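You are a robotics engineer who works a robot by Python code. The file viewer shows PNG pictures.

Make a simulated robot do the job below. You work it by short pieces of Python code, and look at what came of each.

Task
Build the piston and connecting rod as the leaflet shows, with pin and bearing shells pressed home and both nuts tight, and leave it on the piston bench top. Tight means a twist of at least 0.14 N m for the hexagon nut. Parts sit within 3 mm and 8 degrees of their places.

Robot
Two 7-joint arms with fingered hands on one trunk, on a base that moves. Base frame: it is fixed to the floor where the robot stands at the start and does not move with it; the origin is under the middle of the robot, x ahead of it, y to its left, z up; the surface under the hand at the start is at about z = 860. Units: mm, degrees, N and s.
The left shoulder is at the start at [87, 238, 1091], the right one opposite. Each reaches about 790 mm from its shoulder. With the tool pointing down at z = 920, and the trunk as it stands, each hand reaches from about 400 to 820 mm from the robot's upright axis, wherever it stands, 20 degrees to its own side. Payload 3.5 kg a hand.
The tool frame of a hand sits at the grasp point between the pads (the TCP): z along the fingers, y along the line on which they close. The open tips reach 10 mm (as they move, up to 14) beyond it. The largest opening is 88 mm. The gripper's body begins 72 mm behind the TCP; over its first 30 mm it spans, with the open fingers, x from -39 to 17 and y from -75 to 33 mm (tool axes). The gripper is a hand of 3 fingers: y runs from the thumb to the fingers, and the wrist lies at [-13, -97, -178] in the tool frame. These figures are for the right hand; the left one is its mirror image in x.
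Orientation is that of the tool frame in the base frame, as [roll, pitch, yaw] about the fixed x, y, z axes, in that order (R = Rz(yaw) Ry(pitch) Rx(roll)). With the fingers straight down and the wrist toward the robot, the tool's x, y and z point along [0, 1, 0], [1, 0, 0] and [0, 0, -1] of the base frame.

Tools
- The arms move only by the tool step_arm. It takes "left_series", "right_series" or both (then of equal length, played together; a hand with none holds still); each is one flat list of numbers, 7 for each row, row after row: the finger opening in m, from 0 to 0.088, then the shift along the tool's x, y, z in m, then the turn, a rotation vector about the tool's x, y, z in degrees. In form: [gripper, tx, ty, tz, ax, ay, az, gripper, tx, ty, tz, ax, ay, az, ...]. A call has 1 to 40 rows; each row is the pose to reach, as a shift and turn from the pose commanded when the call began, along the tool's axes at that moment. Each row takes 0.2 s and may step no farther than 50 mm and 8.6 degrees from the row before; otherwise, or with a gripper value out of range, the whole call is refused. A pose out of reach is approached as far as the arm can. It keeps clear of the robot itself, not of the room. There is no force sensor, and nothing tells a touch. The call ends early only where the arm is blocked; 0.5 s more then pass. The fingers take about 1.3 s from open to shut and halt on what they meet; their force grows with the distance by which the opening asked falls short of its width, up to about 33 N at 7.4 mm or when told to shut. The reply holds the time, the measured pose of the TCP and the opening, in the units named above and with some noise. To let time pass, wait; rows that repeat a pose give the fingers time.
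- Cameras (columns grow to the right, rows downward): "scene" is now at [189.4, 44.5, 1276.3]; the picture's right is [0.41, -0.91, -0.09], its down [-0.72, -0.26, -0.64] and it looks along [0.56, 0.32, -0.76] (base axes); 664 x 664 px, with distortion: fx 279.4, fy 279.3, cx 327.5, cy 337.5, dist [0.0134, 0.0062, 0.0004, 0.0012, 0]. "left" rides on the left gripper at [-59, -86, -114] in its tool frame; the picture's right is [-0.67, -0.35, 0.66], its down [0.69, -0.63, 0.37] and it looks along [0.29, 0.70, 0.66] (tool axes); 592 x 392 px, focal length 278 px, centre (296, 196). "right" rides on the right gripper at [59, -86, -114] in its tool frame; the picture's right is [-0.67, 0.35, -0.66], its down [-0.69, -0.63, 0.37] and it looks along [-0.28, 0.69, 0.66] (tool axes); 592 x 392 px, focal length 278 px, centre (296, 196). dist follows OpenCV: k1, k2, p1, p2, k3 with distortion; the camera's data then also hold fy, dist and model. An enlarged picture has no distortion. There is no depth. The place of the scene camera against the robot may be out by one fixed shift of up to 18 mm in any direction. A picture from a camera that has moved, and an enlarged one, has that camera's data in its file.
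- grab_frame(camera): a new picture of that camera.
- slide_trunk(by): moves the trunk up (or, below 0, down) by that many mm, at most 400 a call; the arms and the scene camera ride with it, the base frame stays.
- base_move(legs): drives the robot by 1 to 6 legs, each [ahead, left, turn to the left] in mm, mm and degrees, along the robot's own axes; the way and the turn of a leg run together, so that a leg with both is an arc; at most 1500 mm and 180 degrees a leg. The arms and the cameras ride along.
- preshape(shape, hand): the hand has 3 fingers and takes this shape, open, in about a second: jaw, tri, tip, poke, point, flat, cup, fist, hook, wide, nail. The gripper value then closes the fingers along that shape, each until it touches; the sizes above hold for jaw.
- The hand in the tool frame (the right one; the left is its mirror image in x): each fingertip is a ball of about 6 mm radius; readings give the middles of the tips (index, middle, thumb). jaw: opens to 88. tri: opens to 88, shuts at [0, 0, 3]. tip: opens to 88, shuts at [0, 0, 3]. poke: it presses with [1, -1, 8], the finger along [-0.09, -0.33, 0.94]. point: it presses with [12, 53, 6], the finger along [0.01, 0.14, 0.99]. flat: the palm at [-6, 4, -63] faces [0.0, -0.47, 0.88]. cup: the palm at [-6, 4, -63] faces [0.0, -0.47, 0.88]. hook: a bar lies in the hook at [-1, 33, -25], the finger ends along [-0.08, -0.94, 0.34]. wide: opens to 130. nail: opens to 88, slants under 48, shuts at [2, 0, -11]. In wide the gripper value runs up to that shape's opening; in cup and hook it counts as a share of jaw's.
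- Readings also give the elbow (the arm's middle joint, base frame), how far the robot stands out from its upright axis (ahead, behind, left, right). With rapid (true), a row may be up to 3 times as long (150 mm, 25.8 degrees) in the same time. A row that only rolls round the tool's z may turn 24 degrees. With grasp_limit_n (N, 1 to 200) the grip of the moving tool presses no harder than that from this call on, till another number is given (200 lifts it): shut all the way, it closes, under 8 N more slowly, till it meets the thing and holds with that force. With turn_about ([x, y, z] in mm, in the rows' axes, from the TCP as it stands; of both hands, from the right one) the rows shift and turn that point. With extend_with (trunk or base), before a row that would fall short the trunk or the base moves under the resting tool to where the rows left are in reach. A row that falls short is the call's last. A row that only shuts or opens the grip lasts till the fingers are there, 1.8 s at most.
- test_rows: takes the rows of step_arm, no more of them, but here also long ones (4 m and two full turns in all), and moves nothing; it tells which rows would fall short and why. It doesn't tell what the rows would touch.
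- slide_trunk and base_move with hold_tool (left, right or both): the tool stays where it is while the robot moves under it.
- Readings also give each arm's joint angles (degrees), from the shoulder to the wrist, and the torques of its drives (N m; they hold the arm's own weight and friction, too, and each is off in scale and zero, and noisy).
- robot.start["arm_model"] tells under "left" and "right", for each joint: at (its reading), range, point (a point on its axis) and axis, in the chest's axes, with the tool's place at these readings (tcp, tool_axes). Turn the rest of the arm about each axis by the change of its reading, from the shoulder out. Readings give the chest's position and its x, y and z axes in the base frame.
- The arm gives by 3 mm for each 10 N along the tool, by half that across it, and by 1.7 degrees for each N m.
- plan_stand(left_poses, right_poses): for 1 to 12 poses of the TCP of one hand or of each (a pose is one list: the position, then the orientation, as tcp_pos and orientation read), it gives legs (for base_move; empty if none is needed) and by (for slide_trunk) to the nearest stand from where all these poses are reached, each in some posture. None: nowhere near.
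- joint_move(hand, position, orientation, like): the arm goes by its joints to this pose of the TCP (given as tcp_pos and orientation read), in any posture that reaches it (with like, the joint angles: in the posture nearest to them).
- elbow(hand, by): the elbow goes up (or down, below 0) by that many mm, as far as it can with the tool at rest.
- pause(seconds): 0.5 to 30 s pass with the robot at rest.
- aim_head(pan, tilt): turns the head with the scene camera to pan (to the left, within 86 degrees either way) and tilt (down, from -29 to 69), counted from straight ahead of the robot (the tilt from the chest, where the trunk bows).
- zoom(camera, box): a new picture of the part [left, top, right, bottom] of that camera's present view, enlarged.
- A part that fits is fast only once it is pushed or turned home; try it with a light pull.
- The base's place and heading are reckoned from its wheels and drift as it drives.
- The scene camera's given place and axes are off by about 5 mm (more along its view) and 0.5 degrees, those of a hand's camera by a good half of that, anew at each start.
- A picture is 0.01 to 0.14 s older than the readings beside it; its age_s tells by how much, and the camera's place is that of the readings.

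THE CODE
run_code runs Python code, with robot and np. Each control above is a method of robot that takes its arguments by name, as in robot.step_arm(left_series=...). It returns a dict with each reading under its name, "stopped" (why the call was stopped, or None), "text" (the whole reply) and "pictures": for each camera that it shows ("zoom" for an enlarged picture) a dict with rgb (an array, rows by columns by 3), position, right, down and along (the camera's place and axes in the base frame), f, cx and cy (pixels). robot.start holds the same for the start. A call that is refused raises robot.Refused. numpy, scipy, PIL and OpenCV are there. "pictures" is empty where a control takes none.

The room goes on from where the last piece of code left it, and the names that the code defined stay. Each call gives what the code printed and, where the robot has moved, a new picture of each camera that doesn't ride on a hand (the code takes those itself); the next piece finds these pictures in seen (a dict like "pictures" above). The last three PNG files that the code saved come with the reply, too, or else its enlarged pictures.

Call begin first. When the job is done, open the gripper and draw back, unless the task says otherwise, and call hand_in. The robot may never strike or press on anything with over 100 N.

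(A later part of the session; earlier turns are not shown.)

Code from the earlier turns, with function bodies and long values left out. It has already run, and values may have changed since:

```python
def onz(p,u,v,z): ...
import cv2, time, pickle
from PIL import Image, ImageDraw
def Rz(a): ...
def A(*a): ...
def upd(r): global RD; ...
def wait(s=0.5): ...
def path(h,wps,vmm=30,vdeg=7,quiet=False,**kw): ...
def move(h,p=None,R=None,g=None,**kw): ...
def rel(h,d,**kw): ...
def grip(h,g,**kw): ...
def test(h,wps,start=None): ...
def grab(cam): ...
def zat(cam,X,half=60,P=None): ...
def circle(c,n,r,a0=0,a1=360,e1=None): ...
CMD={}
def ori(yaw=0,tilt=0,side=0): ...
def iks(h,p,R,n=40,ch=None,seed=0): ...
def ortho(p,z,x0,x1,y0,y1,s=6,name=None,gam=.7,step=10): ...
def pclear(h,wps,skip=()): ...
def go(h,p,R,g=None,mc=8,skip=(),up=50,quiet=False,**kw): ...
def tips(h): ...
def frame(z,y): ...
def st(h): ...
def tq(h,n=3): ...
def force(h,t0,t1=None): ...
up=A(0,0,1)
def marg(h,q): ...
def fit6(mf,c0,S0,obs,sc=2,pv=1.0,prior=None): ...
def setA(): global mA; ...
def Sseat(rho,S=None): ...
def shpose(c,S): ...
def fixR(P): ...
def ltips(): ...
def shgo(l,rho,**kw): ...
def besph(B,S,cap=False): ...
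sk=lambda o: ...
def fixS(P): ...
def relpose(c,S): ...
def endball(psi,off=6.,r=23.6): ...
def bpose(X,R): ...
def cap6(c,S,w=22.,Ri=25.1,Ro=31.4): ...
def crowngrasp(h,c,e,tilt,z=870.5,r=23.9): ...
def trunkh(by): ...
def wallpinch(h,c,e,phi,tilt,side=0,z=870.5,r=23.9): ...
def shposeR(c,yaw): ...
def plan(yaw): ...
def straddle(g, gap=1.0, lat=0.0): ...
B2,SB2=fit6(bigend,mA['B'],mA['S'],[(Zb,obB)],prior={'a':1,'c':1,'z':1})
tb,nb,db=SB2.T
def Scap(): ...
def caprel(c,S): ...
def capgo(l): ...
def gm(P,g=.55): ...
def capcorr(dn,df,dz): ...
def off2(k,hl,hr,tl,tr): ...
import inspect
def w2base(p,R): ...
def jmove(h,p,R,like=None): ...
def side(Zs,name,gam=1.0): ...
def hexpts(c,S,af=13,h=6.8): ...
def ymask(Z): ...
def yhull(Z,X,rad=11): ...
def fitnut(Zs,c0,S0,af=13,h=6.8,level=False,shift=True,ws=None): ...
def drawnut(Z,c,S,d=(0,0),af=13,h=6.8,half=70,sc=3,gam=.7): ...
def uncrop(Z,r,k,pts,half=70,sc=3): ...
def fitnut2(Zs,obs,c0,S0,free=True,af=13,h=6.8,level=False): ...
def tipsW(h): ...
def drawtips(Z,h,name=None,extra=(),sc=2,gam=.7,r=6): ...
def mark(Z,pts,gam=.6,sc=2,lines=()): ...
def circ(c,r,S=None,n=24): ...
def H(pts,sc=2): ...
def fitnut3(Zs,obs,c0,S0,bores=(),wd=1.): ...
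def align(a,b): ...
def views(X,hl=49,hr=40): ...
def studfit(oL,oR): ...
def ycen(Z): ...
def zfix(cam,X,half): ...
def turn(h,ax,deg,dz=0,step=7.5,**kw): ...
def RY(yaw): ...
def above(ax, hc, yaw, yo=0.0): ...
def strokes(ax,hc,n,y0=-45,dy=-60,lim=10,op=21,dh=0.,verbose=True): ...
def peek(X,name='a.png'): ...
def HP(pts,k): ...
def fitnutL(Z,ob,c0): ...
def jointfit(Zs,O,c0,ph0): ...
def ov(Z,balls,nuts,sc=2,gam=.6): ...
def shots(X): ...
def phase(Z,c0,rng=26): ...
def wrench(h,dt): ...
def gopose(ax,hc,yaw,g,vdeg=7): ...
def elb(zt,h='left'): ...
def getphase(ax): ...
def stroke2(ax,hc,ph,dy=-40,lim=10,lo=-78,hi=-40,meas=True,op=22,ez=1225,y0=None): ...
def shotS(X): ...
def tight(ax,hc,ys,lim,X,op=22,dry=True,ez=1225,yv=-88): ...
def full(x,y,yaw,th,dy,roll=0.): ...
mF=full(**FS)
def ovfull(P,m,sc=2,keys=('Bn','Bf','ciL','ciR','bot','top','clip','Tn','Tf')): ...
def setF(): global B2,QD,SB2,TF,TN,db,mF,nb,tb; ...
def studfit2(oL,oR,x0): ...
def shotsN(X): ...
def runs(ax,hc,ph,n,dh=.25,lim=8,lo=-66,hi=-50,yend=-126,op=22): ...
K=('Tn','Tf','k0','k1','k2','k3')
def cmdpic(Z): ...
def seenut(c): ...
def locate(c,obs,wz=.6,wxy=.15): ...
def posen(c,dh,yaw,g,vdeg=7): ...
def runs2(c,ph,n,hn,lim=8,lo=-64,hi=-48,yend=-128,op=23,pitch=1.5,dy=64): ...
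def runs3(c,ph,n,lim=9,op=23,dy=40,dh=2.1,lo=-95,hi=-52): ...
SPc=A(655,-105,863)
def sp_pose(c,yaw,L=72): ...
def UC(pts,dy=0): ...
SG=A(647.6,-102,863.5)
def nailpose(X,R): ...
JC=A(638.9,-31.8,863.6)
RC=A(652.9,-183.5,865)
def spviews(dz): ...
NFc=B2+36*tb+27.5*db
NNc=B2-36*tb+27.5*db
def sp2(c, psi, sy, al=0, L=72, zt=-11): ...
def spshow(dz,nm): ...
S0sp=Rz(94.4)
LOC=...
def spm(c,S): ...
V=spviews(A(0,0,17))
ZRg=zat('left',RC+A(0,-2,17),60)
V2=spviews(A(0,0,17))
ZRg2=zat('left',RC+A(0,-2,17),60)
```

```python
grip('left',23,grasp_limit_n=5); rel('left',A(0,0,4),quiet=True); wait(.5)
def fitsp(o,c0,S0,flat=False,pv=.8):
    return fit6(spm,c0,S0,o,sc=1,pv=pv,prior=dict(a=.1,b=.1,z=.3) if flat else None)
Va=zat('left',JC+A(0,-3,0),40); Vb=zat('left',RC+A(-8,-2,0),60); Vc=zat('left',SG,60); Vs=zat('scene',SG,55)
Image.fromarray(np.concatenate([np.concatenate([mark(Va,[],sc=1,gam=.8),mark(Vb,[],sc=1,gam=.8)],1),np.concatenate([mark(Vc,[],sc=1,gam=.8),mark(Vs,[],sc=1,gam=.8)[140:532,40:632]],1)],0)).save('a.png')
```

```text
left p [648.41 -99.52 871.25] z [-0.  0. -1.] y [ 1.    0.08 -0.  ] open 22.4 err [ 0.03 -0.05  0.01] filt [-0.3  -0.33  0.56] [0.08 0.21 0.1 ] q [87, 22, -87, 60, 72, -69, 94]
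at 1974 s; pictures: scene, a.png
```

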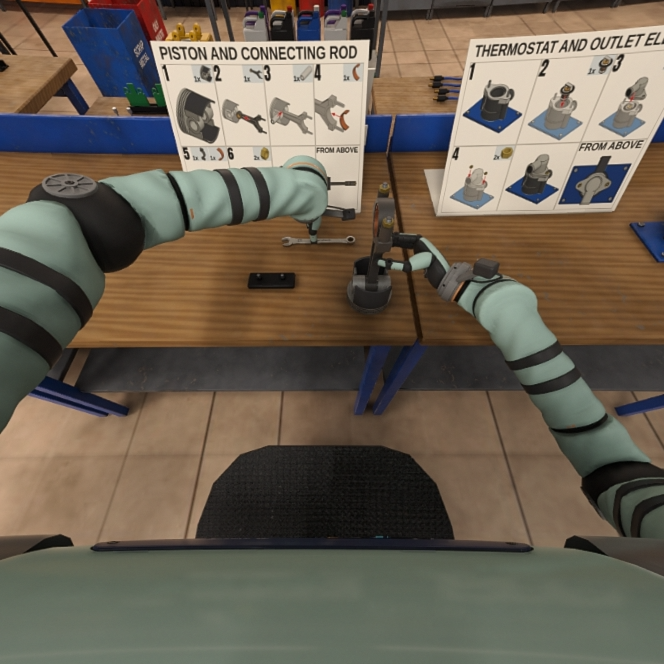

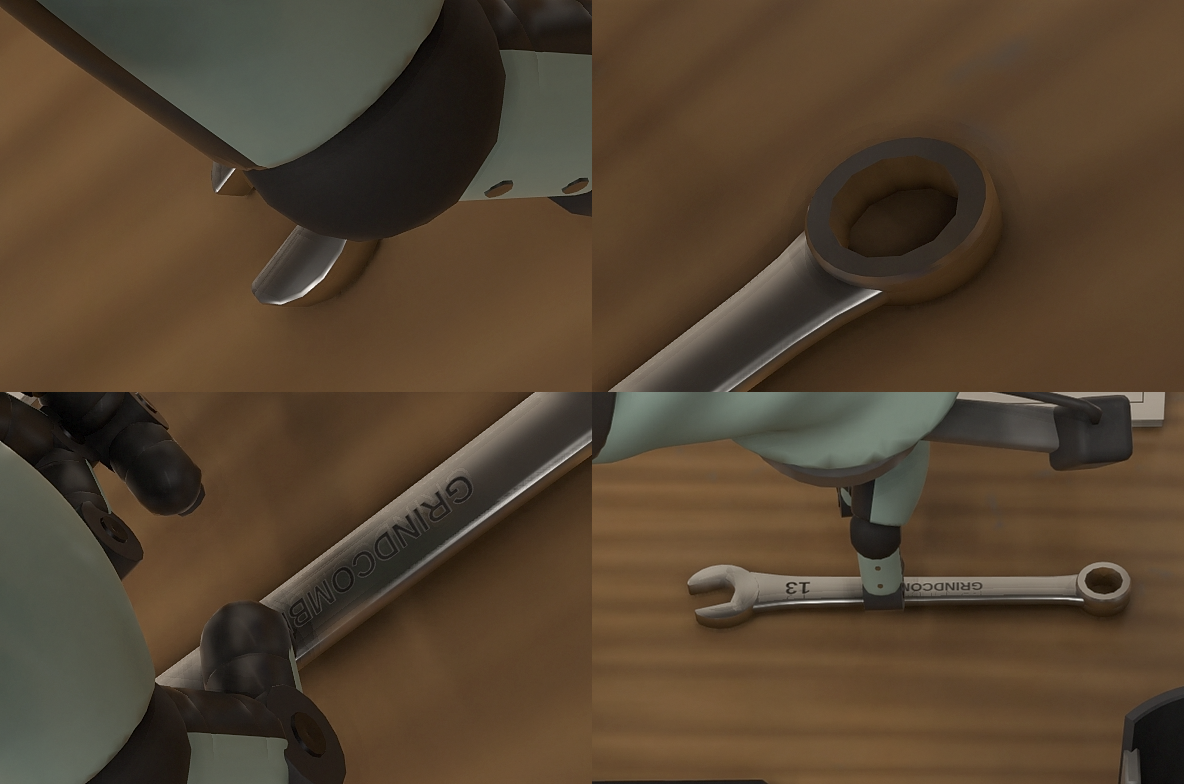

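```python
def flatpose(tf,tn,rc):
    m=(tf+tn)/2; ml=(LOC['tf']+LOC['tn'])/2; dl=(ml-LOC['rc'])[:2]; dw=(m-rc)[:2]
    a=np.degrees(np.arctan2(dw[1],dw[0])-np.arctan2(dl[1],dl[0])); S=Rz(a)
    c=((m-S@ml)+(rc-S@LOC['rc']))/2; c[2]=863.6; print('len',np.linalg.norm(dw),np.linalg.norm(dl),'ang',a,c); return c,S,a
c1,S1,a1=flatpose(onz(Va,218,192,866.7),onz(Va,252,288,866.7),onz(Vb,304,207,869.5))
c2,S2,a2=flatpose(onz(Vs,136,330,866.7),onz(Vs,143,359,866.7),onz(Vs,553,329,869.5))
GL=S0sp.T@(SG-JC); print('grip local',GL)
SG1=c1+S1@GL; print(SG1,c2+S2@GL)
RS=ori(a1-90)
def nailpick(X,R,zc=853.9):
    p=nailpose(X,R); p[2]=zc+10
    move('left',p-A(-.6,-.5,0),R,g=23,vmm=5,quiet=True); wait(.5); t0=tq('left',2)
    Z=zat('left',X,60); i0=drawtips(Z,'left',None,[X[None],X+1.5*up+np.outer([-15,15],R[:,0])],sc=1)
    rel('left',A(0,0,-7.6),vmm=3,quiet=True)
    for i in range(5):
        rel('left',A(0,0,-.8),vmm=2,quiet=True); F=force('left',t0,tq('left',1))
        if F[2]<-2.2: break
    print('down',F,CMD['left'][0][2])
    move('left',None,None,g=0,quiet=True,grasp_limit_n=5); wait(.6); print(RD['left_opening'],tips('left')[[0,2]].tolist())
    rel('left',A(0,0,8),vmm=8,quiet=True); wait(.5); return i0
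i0=nailpick(SG1,RS); ims=[]
for k in range(4):
    ims.append(mark(zat('scene',SG1,55),[],sc=2,gam=.8)[530:730,100:1284]); print(RD['t'],RD['left_opening'],tips('left')[[0,2]].tolist())
    if k<3: wait(8)
Image.fromarray(np.concatenate(ims,0)).save('b.png'); Image.fromarray(i0).save('a.png')
```

```text
len 158.46190794240914 161.60195698072468 ang 89.20708442702107 [640.2  -33.35 863.6 ]
len 161.08836379135386 161.60195698072468 ang 89.27842114498024 [641.56 -35.33 863.6 ]
grip local [-70.66  -3.29  -0.1 ]
[ 642.51 -104.05  863.5 ] [ 643.96 -106.03  863.5 ]
down [-0.19  0.41 -2.86] 854.7
10.5 [[-3.0, 8.8, -10.4], [-1.3, -13.1, -11.7]]
1982.8 7.4 [[-3.0, 8.0, -10.9], [-1.3, -13.1, -11.7]]
1990.8 7.3 [[-3.0, 8.0, -10.9], [-1.0, -12.9, -10.7]]
1998.8 7.7 [[-3.7, 7.7, -11.1], [-2.7, -11.3, -10.8]]
2006.8 7.7 [[-3.7, 7.7, -11.1], [-2.7, -11.3, -10.8]]
at 2007 s; pictures: scene, b.png, a.png
```

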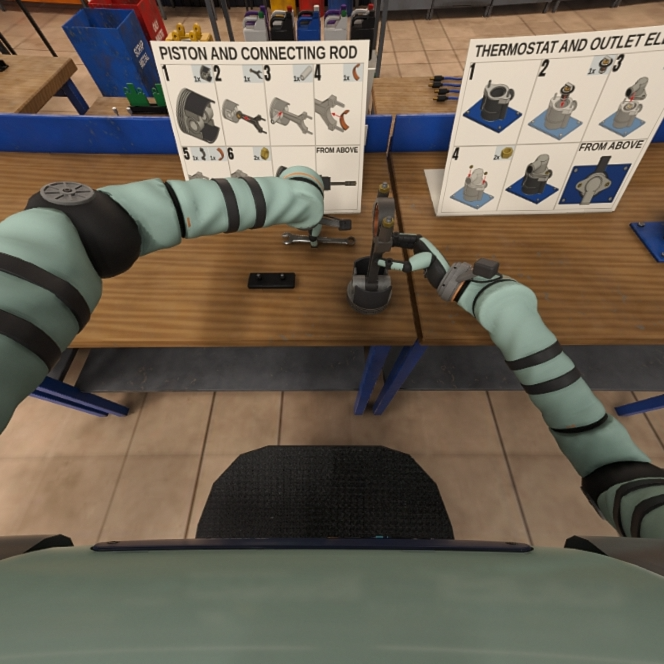

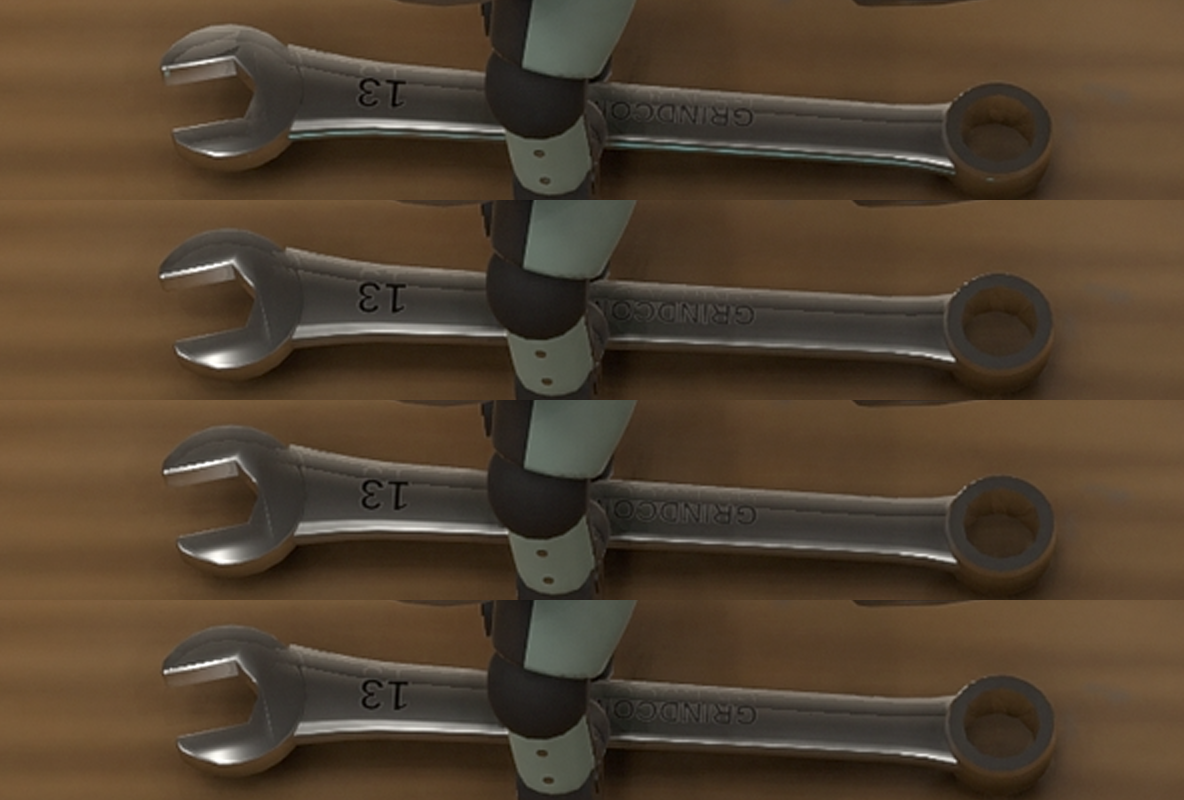

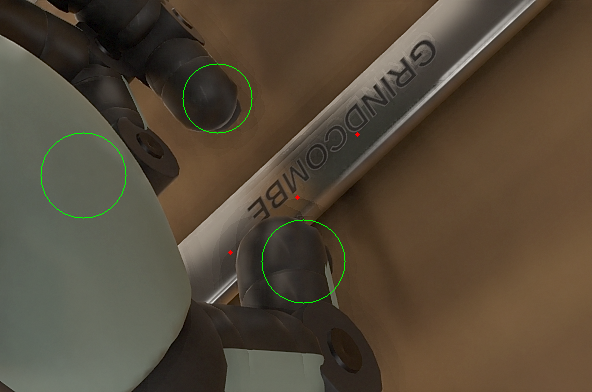

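```python
p,R=CMD['left']; move('left',p+A(4.5,2,0),Rz(6)@R,vmm=3,vdeg=2,quiet=True)
rel('left',A(0,0,-7),vmm=2,quiet=True); wait(.5)
move('left',None,None,g=23,quiet=True); wait(.5); rel('left',A(0,0,30),vmm=6,quiet=True); wait(.5)
go('left',CMD['left'][0]+A(-20,70,40),ori(-30),23,quiet=True)
ZS=zat('scene',SPc,55); Image.fromarray(mark(ZS,[np.array([JC+S0sp@v for v in LOC.values()])],sc=2)[400:950]).save('a.png')
ZSf=zat('scene',A(480,-205,1000),85); PRf=grab('right')
Image.fromarray(ovfull(ZSf,mF,2,K)).save('b.png'); Image.fromarray(ovfull(PRf,mF,2,K)).save('c.png')
```

```text
at 2015 s; pictures: scene, a.png, b.png, c.png
```

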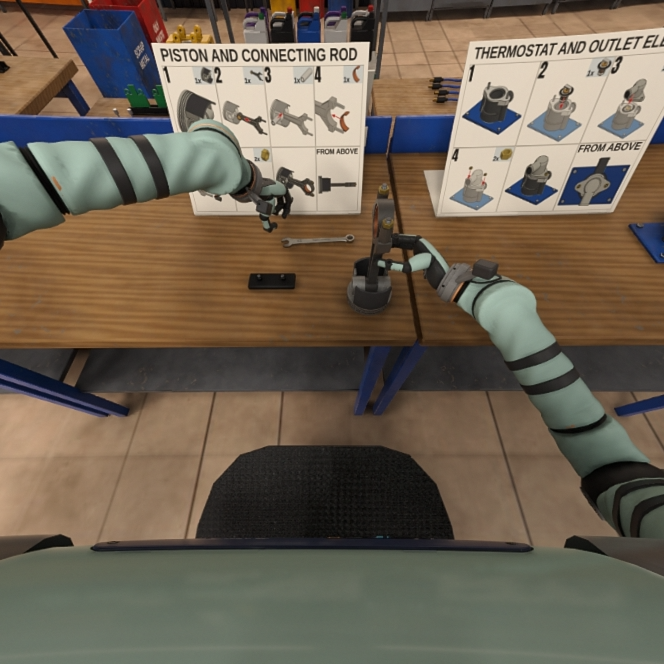

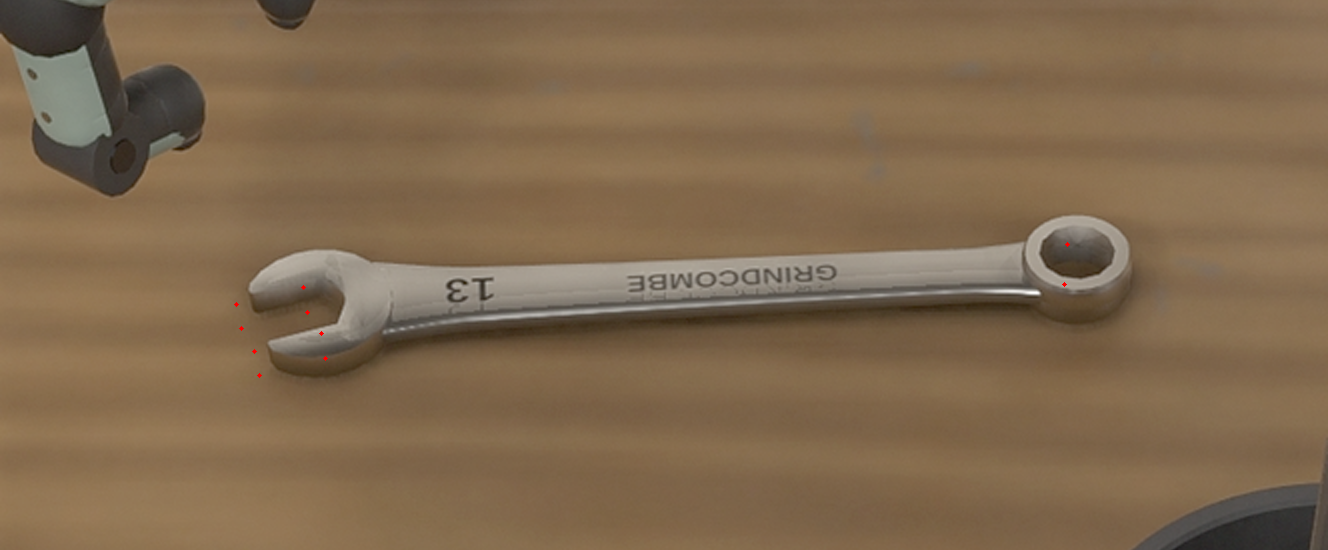

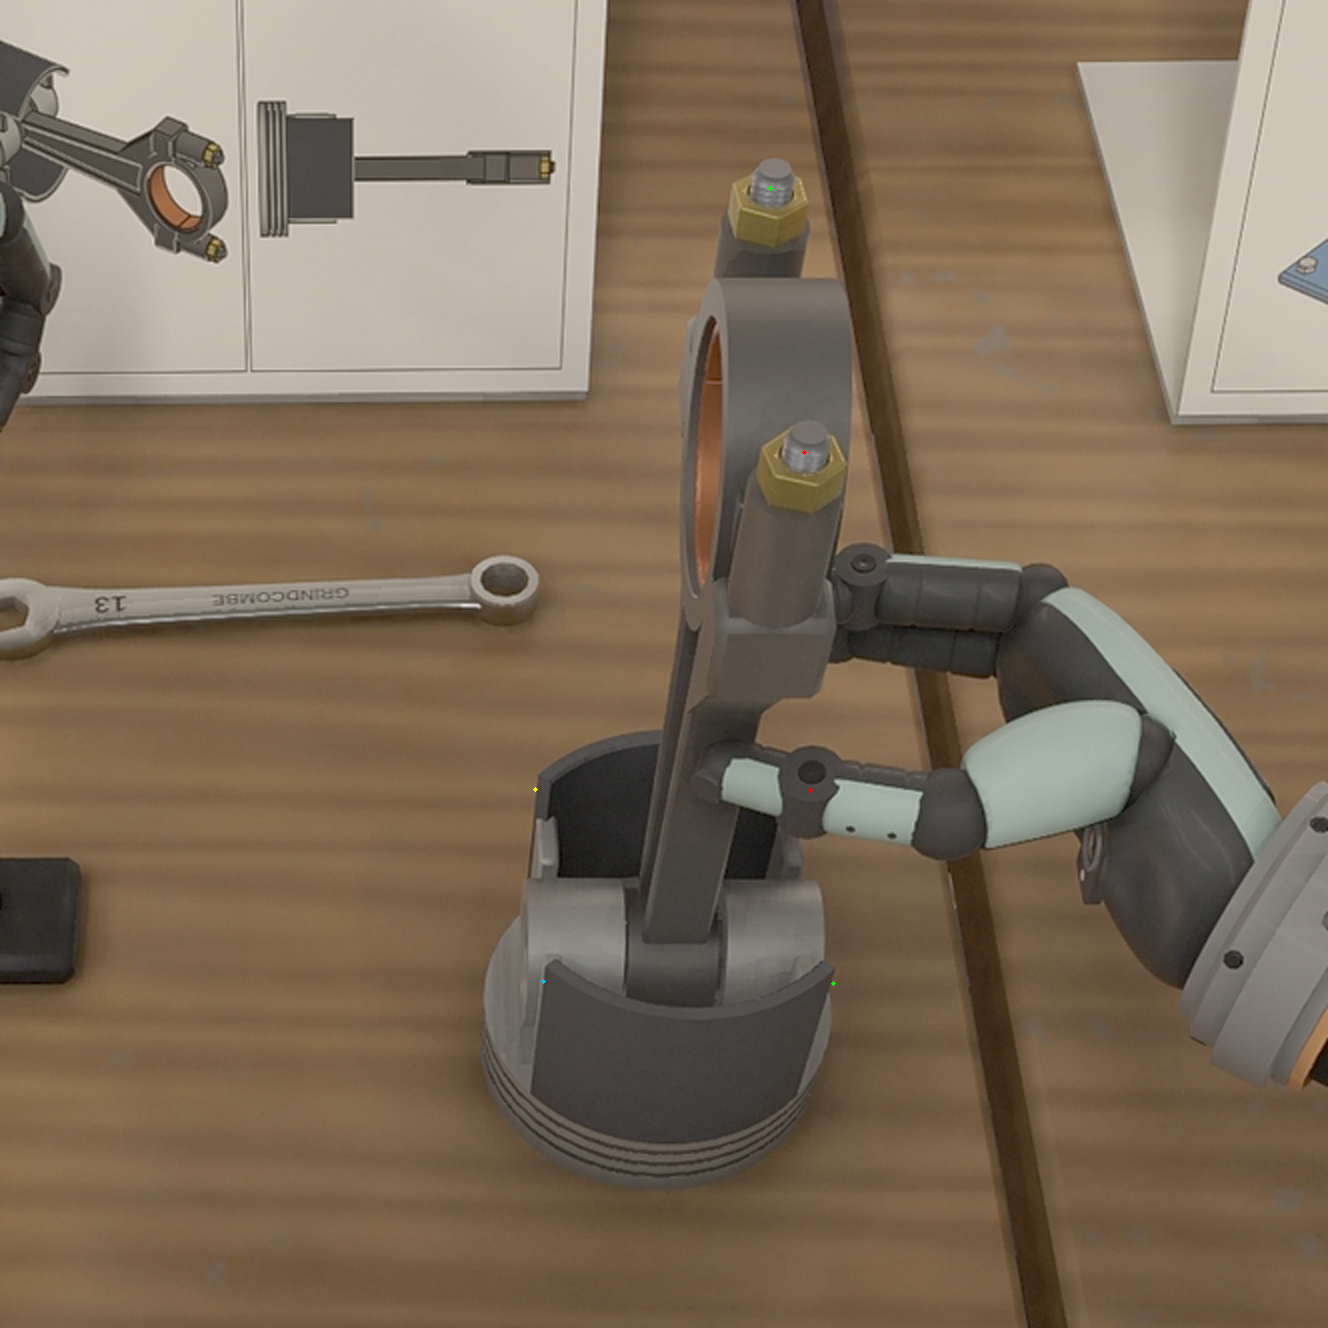

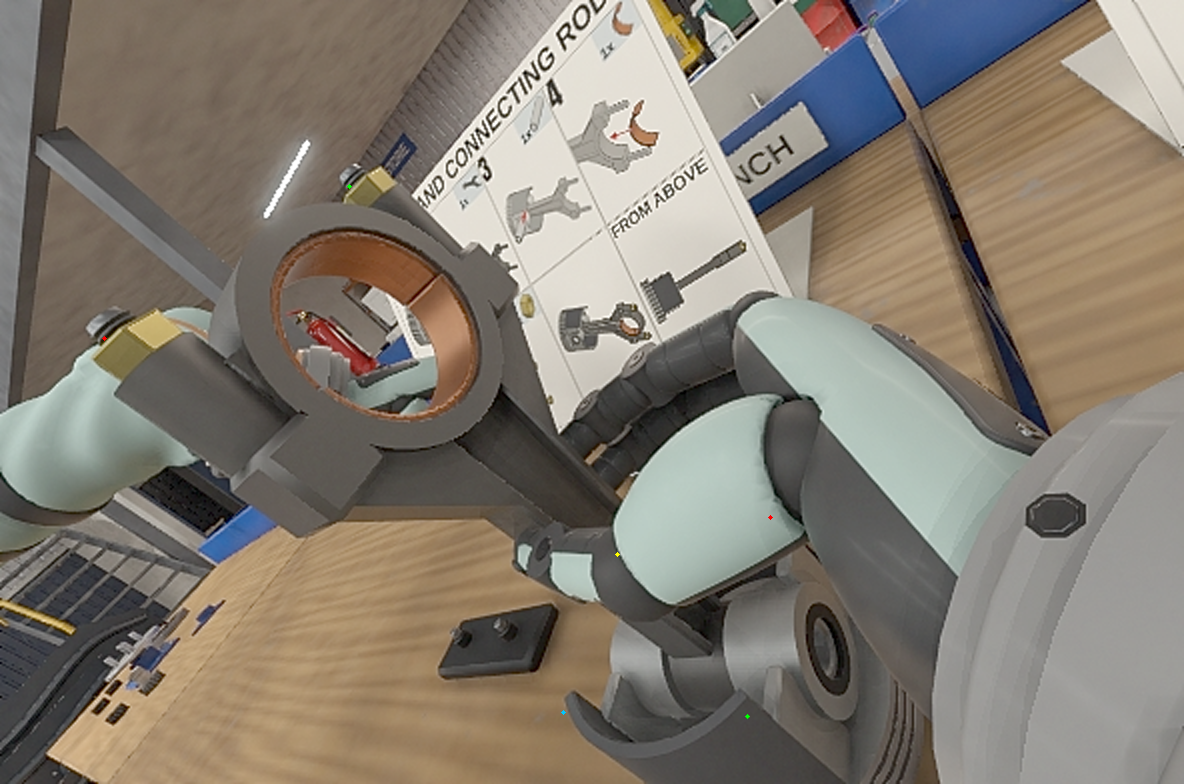

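```python
TIPC=A(-2,0,-11)
def posen(c,dh,yaw,g,vdeg=7):
    R=RY(yaw); return move('left',c+dh*db-R@TIPC,R,g=g,vmm=4,vdeg=vdeg,quiet=True)
cN=B2-36*tb+26.25*db+A(0,-1,0)
R=RY(-78); p=cN+30*db-R@TIPC
w=[(A(560,-20,1110),ori(-45),24),(p+[0,40,25],R,24),(p+[0,0,10],R,24)]
c=pclear('left',w); print(c,test('left',w)); assert c[0]>0
path('left',w,vmm=25,quiet=True); elb(1225)
posen(cN,12,-120,26); wait(.5); o1=seenut(cN); posen(cN,12,-60,26); wait(.5); o2=seenut(cN); print(o1[2:],o2[2:])
c2,e=locate(cN,[o1,o2],wz=.6); print(c2,e); c2,e=locate(cN,[o1,o2],wz=5); print(c2,e,cN); cN=c2
posen(cN,4,-79,24); wait(.5); i1=shotsN(cN); st('left'); print(tipsW('left'))
Image.fromarray(i1).save('a.png')
```

```text
(14.8, 'rod') every row is in reach
left fingertips at the last pose, as now bent (base frame): [[463.0, 81.0, 1115.0], [463.0, 104.0, 1144.0], [450.0, 114.0, 1115.0]]
(np.float64(42.5), 6.55) (np.float64(41.0), 6.07)
[ 444.14 -214.95 1074.06] 0.6715607889198685
[ 443.93 -214.6  1074.7 ] 0.7487624969755284 [ 443.15 -215.7  1074.74]
left p [ 446.01 -214.62 1068.18] z [-0. -0. -1.] y [ 0.19 -0.98  0.  ] open 24.8 err [-0.41 -0.92  0.7 ] filt [ 0.12 -0.39  0.48] [ 0.07  0.19 -0.  ] q [95, 35, -66, 96, 113, -70, 22]
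[[ 447.8  -232.51 1079.19]
 [ 452.43 -210.22 1107.66]
 [ 441.7  -195.9  1079.68]]
at 2027 s; pictures: scene, a.png
```

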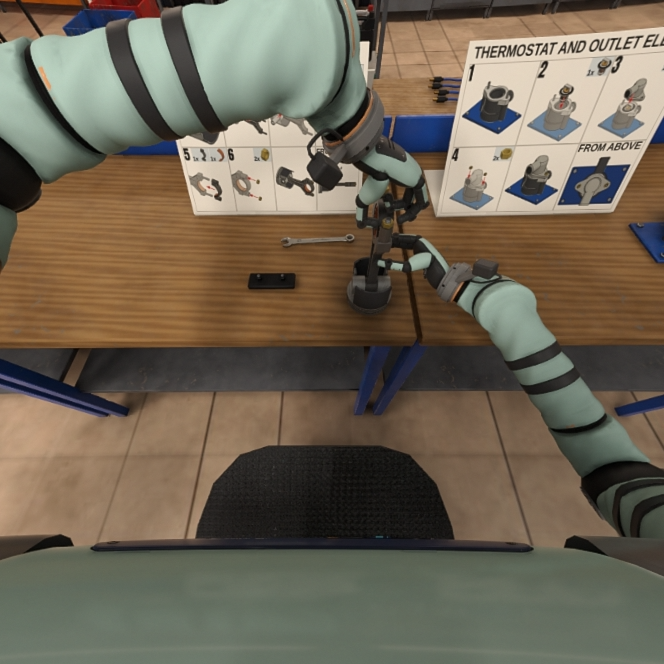

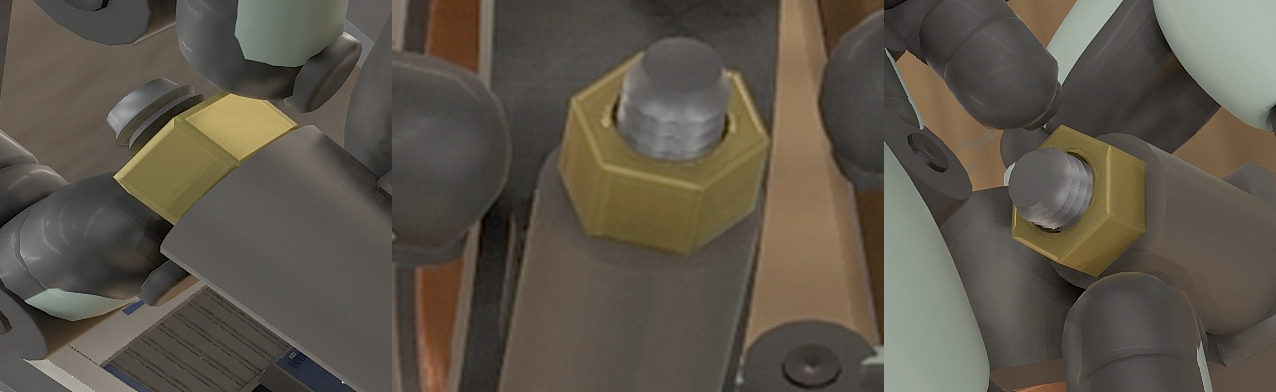

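```python
def tight2(c,dh,ys,lim,op=24,ndry=2):
    D=[]; posen(c,dh,ys[0]+6,op); posen(c,dh,ys[0],op)
    for yaw in ys[1:]: posen(c,dh,yaw,op,vdeg=4); D.append(tq('left',ndry))
    posen(c,dh,ys[0]+6,op); posen(c,dh,ys[0],op)
    move('left',None,None,g=0,quiet=True,grasp_limit_n=lim); wait(.5); print(RD['left_opening'],tips('left').tolist()); ims=[shotS(c)]
    for k,yaw in enumerate(ys[1:]):
        r=posen(c,dh,yaw,0,vdeg=4); ta=np.array(RD['left_joint torques']); ims.append(shotS(c)); t1=tq('left',1)
        if r['stopped']: print(r['stopped'])
        print(yaw,wrench('left',ta-D[k]),wrench('left',t1-D[k])[5],RD['left_opening'],tips('left').tolist())
        if RD['left_opening']<2: break
    move('left',None,None,g=op,quiet=True); ims.append(shotS(c))
    posen(c,dh+2,-120,op); o1=seenut(c); posen(c,dh+2,-60,op); elb(1225); o2=seenut(c); c2,e=locate(c,[o1,o2],wz=5); print('phase',o1[2:],o2[2:],c2-c)
    ims=[cv2.resize(i,None,fx=.66,fy=.66,interpolation=cv2.INTER_AREA) for i in ims]
    Image.fromarray(np.concatenate(ims,1)).save('a.png'); return c2
c2=tight2(cN,2.6,(-77,-85,-92,-99,-106),25)
```

```text
6.8 [[-2.8, 8.7, -9.6], [7.5, -1.8, -46.5], [-1.9, -13.3, -10.6]]
-85 [ 1.16  0.2  -5.81 -0.    0.01 -0.13] -0.04438668485137435 7.7 [[-2.2, 11.4, -8.6], [7.0, -4.2, -42.1], [-3.6, -11.7, -10.2]]
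-92 [ 0.41 -0.04 -4.47  0.    0.01 -0.13] -0.09952093835655343 8.3 [[-3.3, 11.1, -9.2], [7.2, -3.5, -43.2], [-3.8, -12.9, -10.8]]
-99 [-0.09  0.29 -4.09  0.02 -0.01 -0.09] -0.0993748124603388 9.1 [[-3.3, 11.1, -9.2], [6.9, -3.6, -44.1], [-3.2, -13.5, -10.0]]
-106 [-1.55  1.26 -0.98 -0.    0.01 -0.03] -0.0005140475036859676 9.0 [[-2.9, 11.0, -8.8], [7.0, -3.3, -43.1], [-2.3, -13.3, -11.8]]
phase (np.float64(42.5), 7.23) (np.float64(41.5), 6.31) [-0.41 -0.8   0.07]
at 2050 s; pictures: scene, a.png
```

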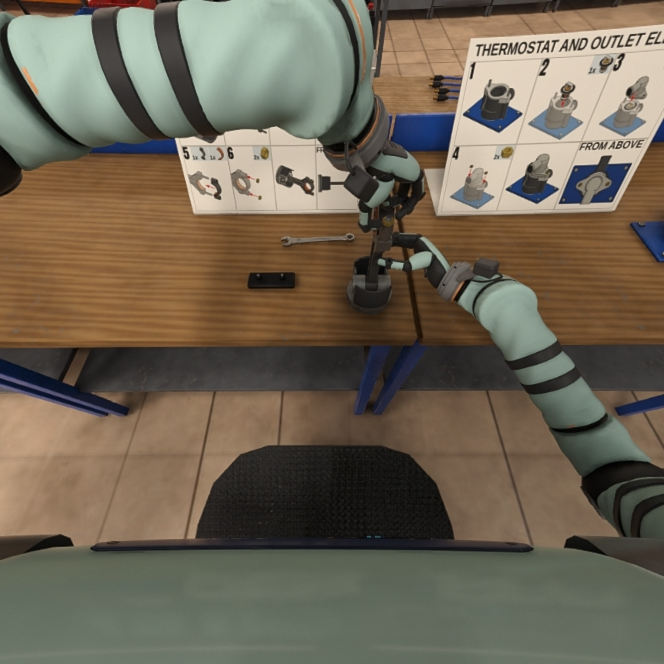

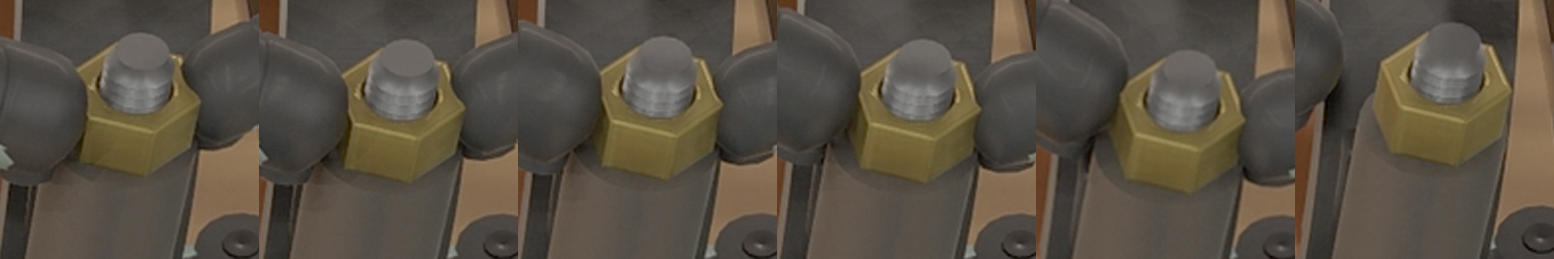

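```python
posen(cN,45,-70,24)
def sp3(c,psi,sy,L=118,zt=3):
    x=A(np.cos(np.radians(psi)),np.sin(np.radians(psi)),0); y=A(0,0,sy); R=np.array([x,y,np.cross(x,y)]).T
    return c+L*x-R@A(0,0,zt),R
NFc=B2+36*tb+27.5*db; NNc=B2-36*tb+27.5*db
for nm,c,opts in (('edge',A(472,-100,863),((180,-1),(195,-1),(165,-1))),('far',NFc,((20,1),(5,1),(80,1),(65,1),(110,-1))),('near',NNc,((176,-1),(160,-1),(116,-1),(100,-1),(86,1),(146,1)))):
    for psi,sy in opts:
        p,R=sp3(c,psi,sy)
        sol=sorted(iks('left',p,R,n=30),key=lambda q:-marg('left',q))
        print(nm,psi,sy,p.round(),R[:,2].round(2),len(sol),[(np.round(q).astype(int).tolist(),round(marg('left',q))) for q in sol[:3]])
Z=zat('scene',A(385,-80,860),70); ortho(Z,859.5,340,430,-170,10,s=6,name='a.png');
```

```text
edge 180 -1 [354. -97. 863.] [-0. -1. -0.] 15 [([15, 33, -29, 117, -129, 80, -73], 27), ([22, 43, -39, 117, -119, 65, -64], 27), ([29, 50, -49, 117, -111, 53, -58], 27)]
edge 195 -1 [ 357. -128.  863.] [ 0.26 -0.97  0.  ] 13 [([18, 38, -43, 123, -143, 59, -37], 21), ([22, 42, -48, 123, -142, 54, -30], 21), ([90, 46, -126, 124, -30, -32, -56], 20)]
edge 165 -1 [359. -67. 863.] [-0.26 -0.97 -0.  ] 14 [([33, 51, -46, 107, -98, 70, -88], 37), ([43, 57, -61, 108, -84, 56, -88], 36), ([64, 62, -89, 108, -56, 38, -98], 36)]
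far 20 1 [ 625. -173. 1076.] [ 0.34 -0.94  0.  ] 23 [([71, 25, -70, 49, 25, 71, 16], 47), ([74, 25, -76, 49, 31, 74, 13], 47), ([73, 25, -76, 49, 31, 74, 13], 47)]
far 5 1 [ 632. -203. 1076.] [ 0.09 -1.    0.  ] 0 []
far 80 1 [ 533.  -99. 1076.] [ 0.98 -0.17  0.  ] 12 [([28, 15, -39, 107, -83, -47, 112], 37), ([29, 16, -40, 107, 73, 50, -93], 37), ([30, 17, -41, 107, -80, -50, 113], 37)]
far 65 1 [ 562. -108. 1076.] [ 0.91 -0.42  0.  ] 12 [([39, 28, -45, 101, 74, 46, -69], 43), ([46, 34, -56, 101, 78, 58, -73], 43), ([66, 42, -81, 102, 83, 85, -77], 42)]
far 110 -1 [ 478. -104. 1076.] [-0.94 -0.34 -0.  ] 0 []
near 176 -1 [ 326. -203. 1076.] [-0.07 -1.   -0.  ] 14 [([37, -6, -15, 130, 119, -150, -138], 14), ([43, 12, -24, 130, -151, 117, -50], 13), ([69, 46, -54, 132, -114, 60, -15], 12)]
near 160 -1 [ 333. -172. 1076.] [-0.34 -0.94 -0.  ] 17 [([56, 39, -36, 121, -105, 87, -54], 23), ([64, 47, -46, 122, -94, 73, -52], 22), ([129, 52, -125, 122, 12, 32, -120], 22)]
near 116 -1 [ 394. -107. 1076.] [-0.9  -0.44 -0.  ] 14 [([83, 38, -61, 76, -90, 127, -137], 35), ([79, 36, -55, 76, -97, 132, -138], 32), ([98, 42, -88, 77, -64, 112, -142], 30)]
near 100 -1 [ 426.  -98. 1076.] [-0.98 -0.17 -0.  ] 5 [([110, 25, -114, 51, -140, -140, 101], 24), ([97, 27, -82, 51, -152, -154, 127], 10), ([96, 27, -82, 51, -152, -155, 127], 9)]
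near 86 1 [ 448.  -97. 1076.] [ 1.   -0.07  0.  ] 11 [([16, 11, -45, 120, 66, 52, -107], 24), ([19, 14, -47, 120, -82, -58, 101], 24), ([21, 16, -49, 120, -80, -61, 102], 24)]
near 146 1 [ 344. -151. 1076.] [ 0.56  0.83 -0.  ] 8 [([35, -17, -63, 83, -67, -145, 104], 6), ([36, -17, -64, 83, -3, 147, 166], 6), ([35, -17, -63, 83, -68, -144, 104], 6)]
at 2052 s; pictures: scene, a.png
```

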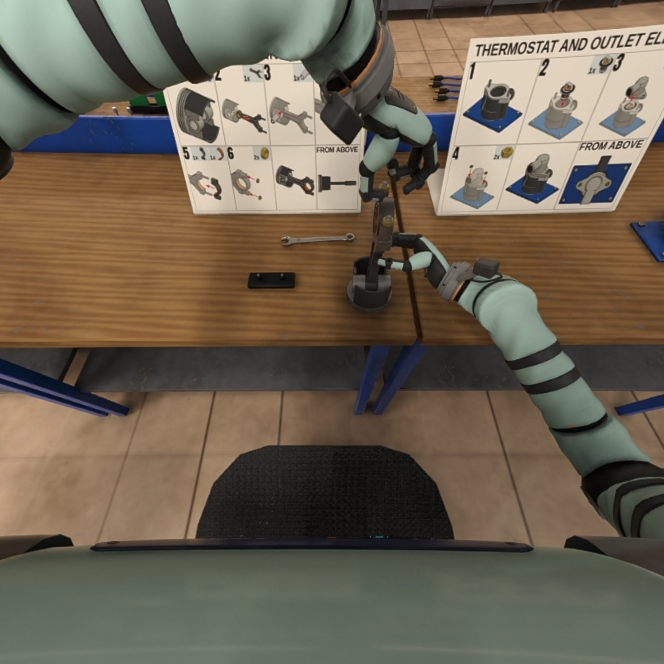

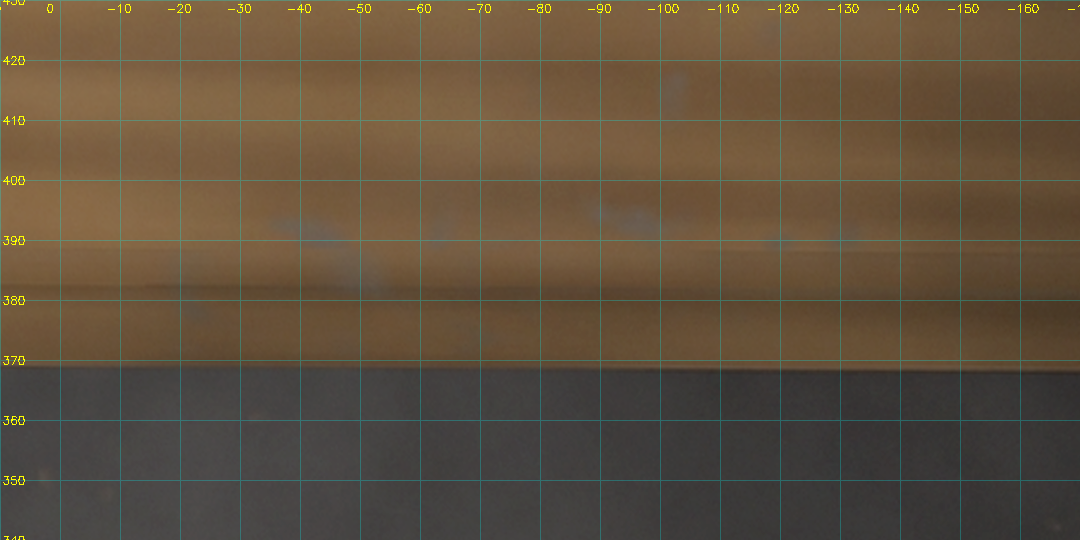

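```python
w=[(A(440,-110,1120),ori(-70),24),(A(420,-90,960),ori(-90),24),(A(400,-100,900),ori(-90),24)]
c=pclear('left',w); t=test('left',w); print(c,t); assert c[0]>5 and t.startswith('every')
path('left',w,vmm=25,quiet=True); wait(.6); st('left')
Pe=grab('left'); Image.fromarray(mark(Pe,[np.array([[382,y,859.5] for y in range(-200,0,10)]),np.array([[389,y,859.5] for y in range(-200,0,10)]),np.array([[382,y,829.5] for y in range(-200,0,10)])],gam=.8)).save('a.png')
ortho(Pe,859.5,340,430,-170,-30,s=7,name='b.png');
```

```text
(16.5, 'rod') every row is in reach
left fingertips at the last pose, as now bent (base frame): [[394.0, 186.0, 910.0], [399.0, 208.0, 939.0], [388.0, 222.0, 911.0]]
left p [399.45 -99.38 900.34] z [-0. -0. -1.] y [ 0. -1.  0.] open 24.1 err [-0.71  0.99  0.4 ] filt [-0.55  0.62  0.34] [-0.   0.2  0.1] q [64, 47, -63, 112, 101, -66, -1]
at 2056 s; pictures: scene, a.png, b.png
```

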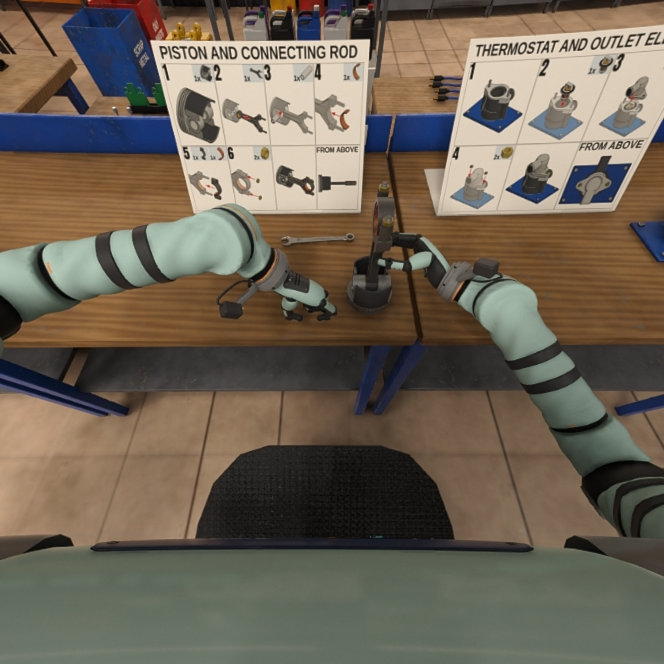

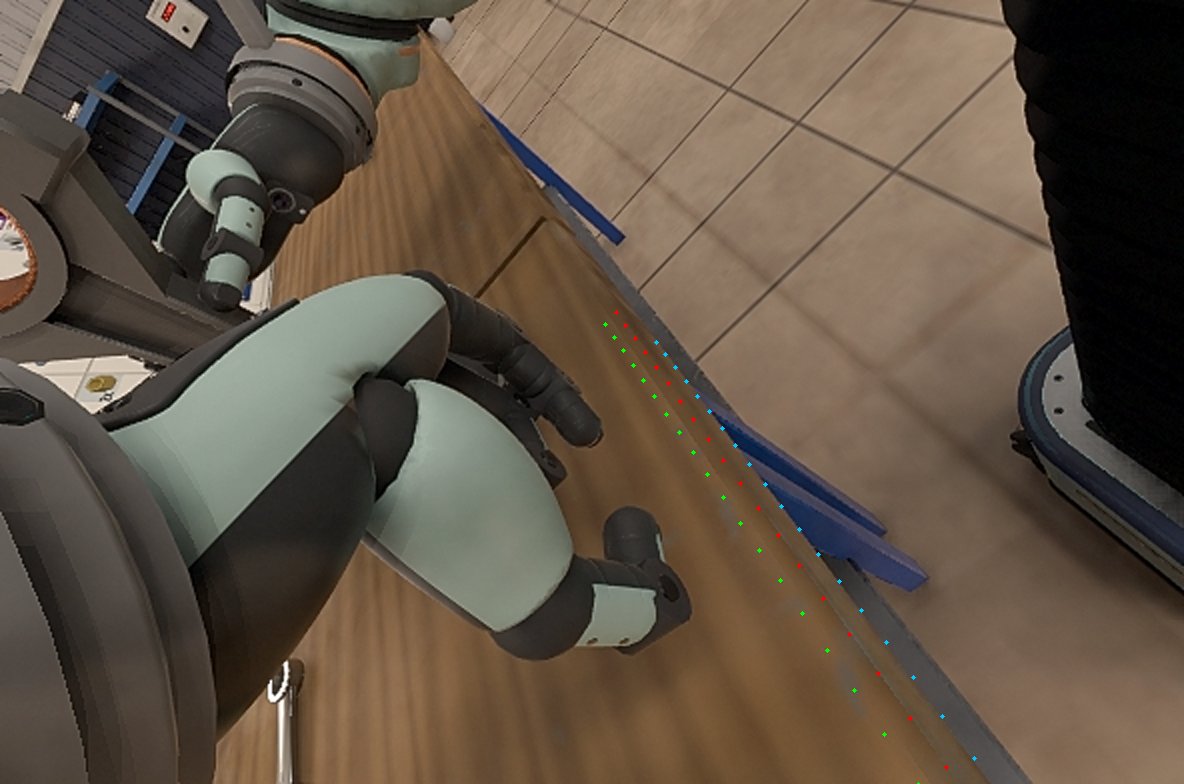

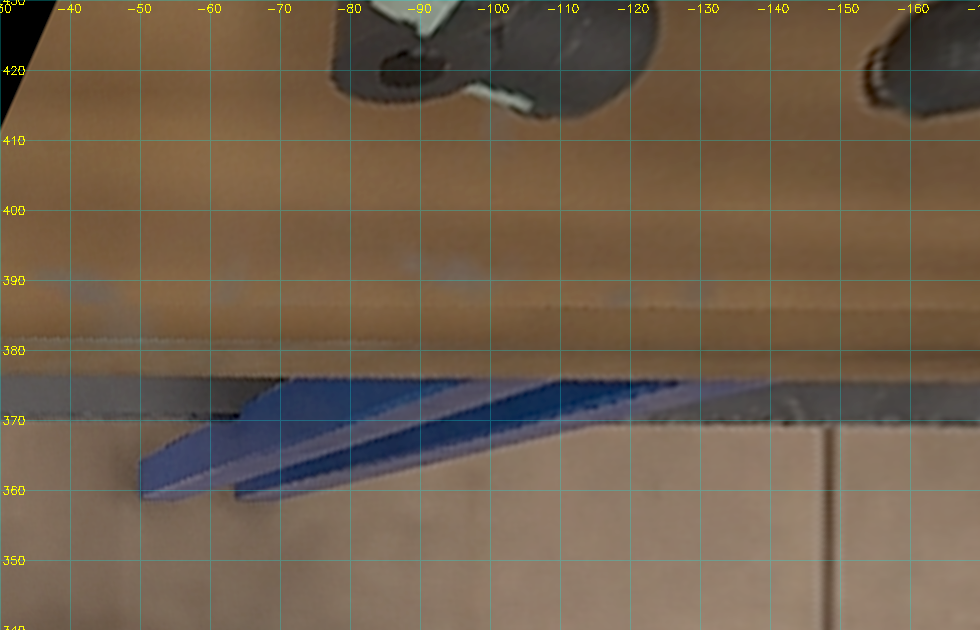

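```python
SG1=A(647.3,-104,863.5); RS=ori(3.3)
w=[(A(560,-60,925),ori(-60),24),(nailpose(SG1+[0,20,55],RS),RS,23),(nailpose(SG1+[0,0,25],RS),RS,23)]
c=pclear('left',w,skip=('span','table')); t=test('left',w); print(c,t); assert c[0]>5 and t.startswith('every')
path('left',w,vmm=25,quiet=True); wait(.6); st('left')
Va=zat('left',JC+A(0,-3,0),40); Vb=zat('left',RC+A(-2,-2,0),60); Vc=zat('left',SG1,60); Vs=zat('scene',SG,55)
Image.fromarray(np.concatenate([np.concatenate([mark(Va,[],sc=1,gam=.8),mark(Vb,[RC+A(-3,-2,4.5)],sc=1,gam=.8)],1),np.concatenate([mark(Vc,[SG1+[0,0,2],SG1+2*up+np.outer([-15,15],RS[:,0])],sc=1,gam=.8),mark(Vs,[],sc=1,gam=.8)[140:532,40:632]],1)],0)).save('a.png')
```

```text
(18.4, 'rod') every row is in reach
left fingertips at the last pose, as now bent (base frame): [[654.0, 249.0, 888.0], [631.0, 252.0, 917.0], [618.0, 241.0, 889.0]]
left p [ 647.86 -103.18  877.81] z [-0.  0. -1.] y [ 1.    0.05 -0.  ] open 23.2 err [ 1.01 -1.31  0.3 ] filt [ 0.67 -1.18  0.31] [ 0.09  0.11 -0.2 ] q [78, 21, -68, 61, 63, -78, 88]
at 2061 s; pictures: scene, a.png
```

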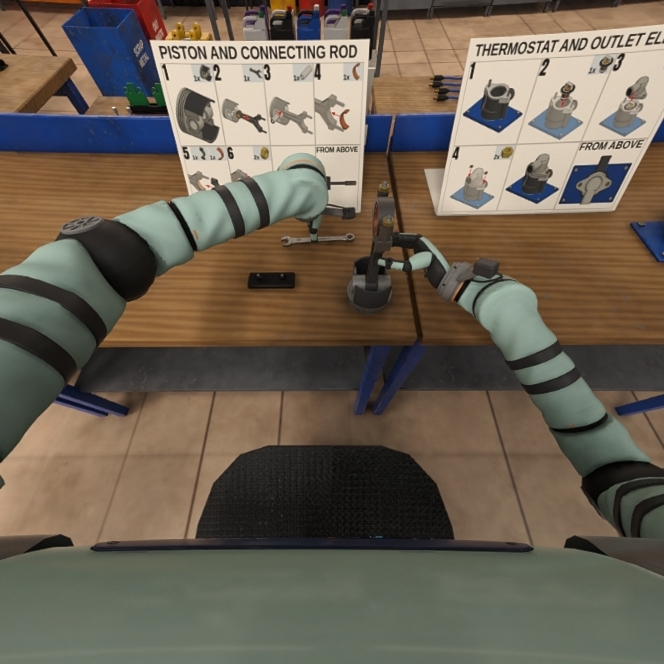

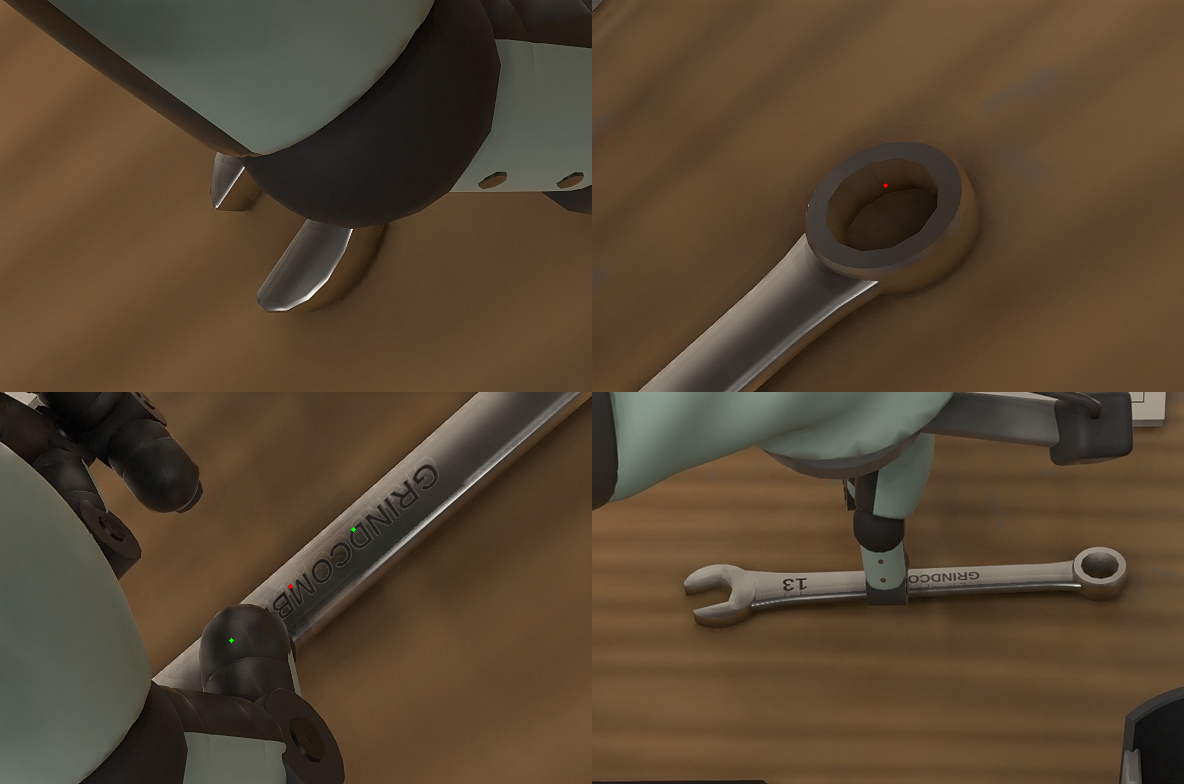

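```python
c1,S1,a1=flatpose(onz(Va,217,208,866.7),onz(Va,257,294,866.7),onz(Vb,290,205,869.5)); SG1=c1+S1@GL; print(SG1)
RS=ori(a1-90)
exec(inspect.getsource(nailpick).replace('F[2]<-2.2','F[2]<-3.5').replace('p-A(-.6,-.5,0)',"p-KF['left']['b']*[1,1,0]").replace('A(0,0,8),vmm=8','A(0,0,15),vmm=8'))
i0=nailpick(SG1,RS)
i1=mark(zat('scene',SG1,55),[],sc=2,gam=.8)[480:730,100:1284]; print(RD['left_opening'],tips('left')[[0,2]].tolist())
i2=mark(zat('left',SG1+[0,0,14],60),[],sc=1,gam=.8)
Image.fromarray(np.concatenate([np.concatenate([i0,i2],1),i1],0)).save('a.png')
```

```text
len 158.13130454090071 161.60195698072468 ang 92.29038950676436 [639.36 -32.85 863.6 ]
[ 645.47 -103.32  863.5 ]
down [-2.06  0.66 -5.45] 852.3000000000002
10.1 [[-2.9, 8.6, -12.0], [-1.5, -13.1, -11.8]]
7.0 [[-2.6, 7.4, -10.0], [-2.2, -12.7, -10.8]]
at 2072 s; pictures: scene, a.png
```

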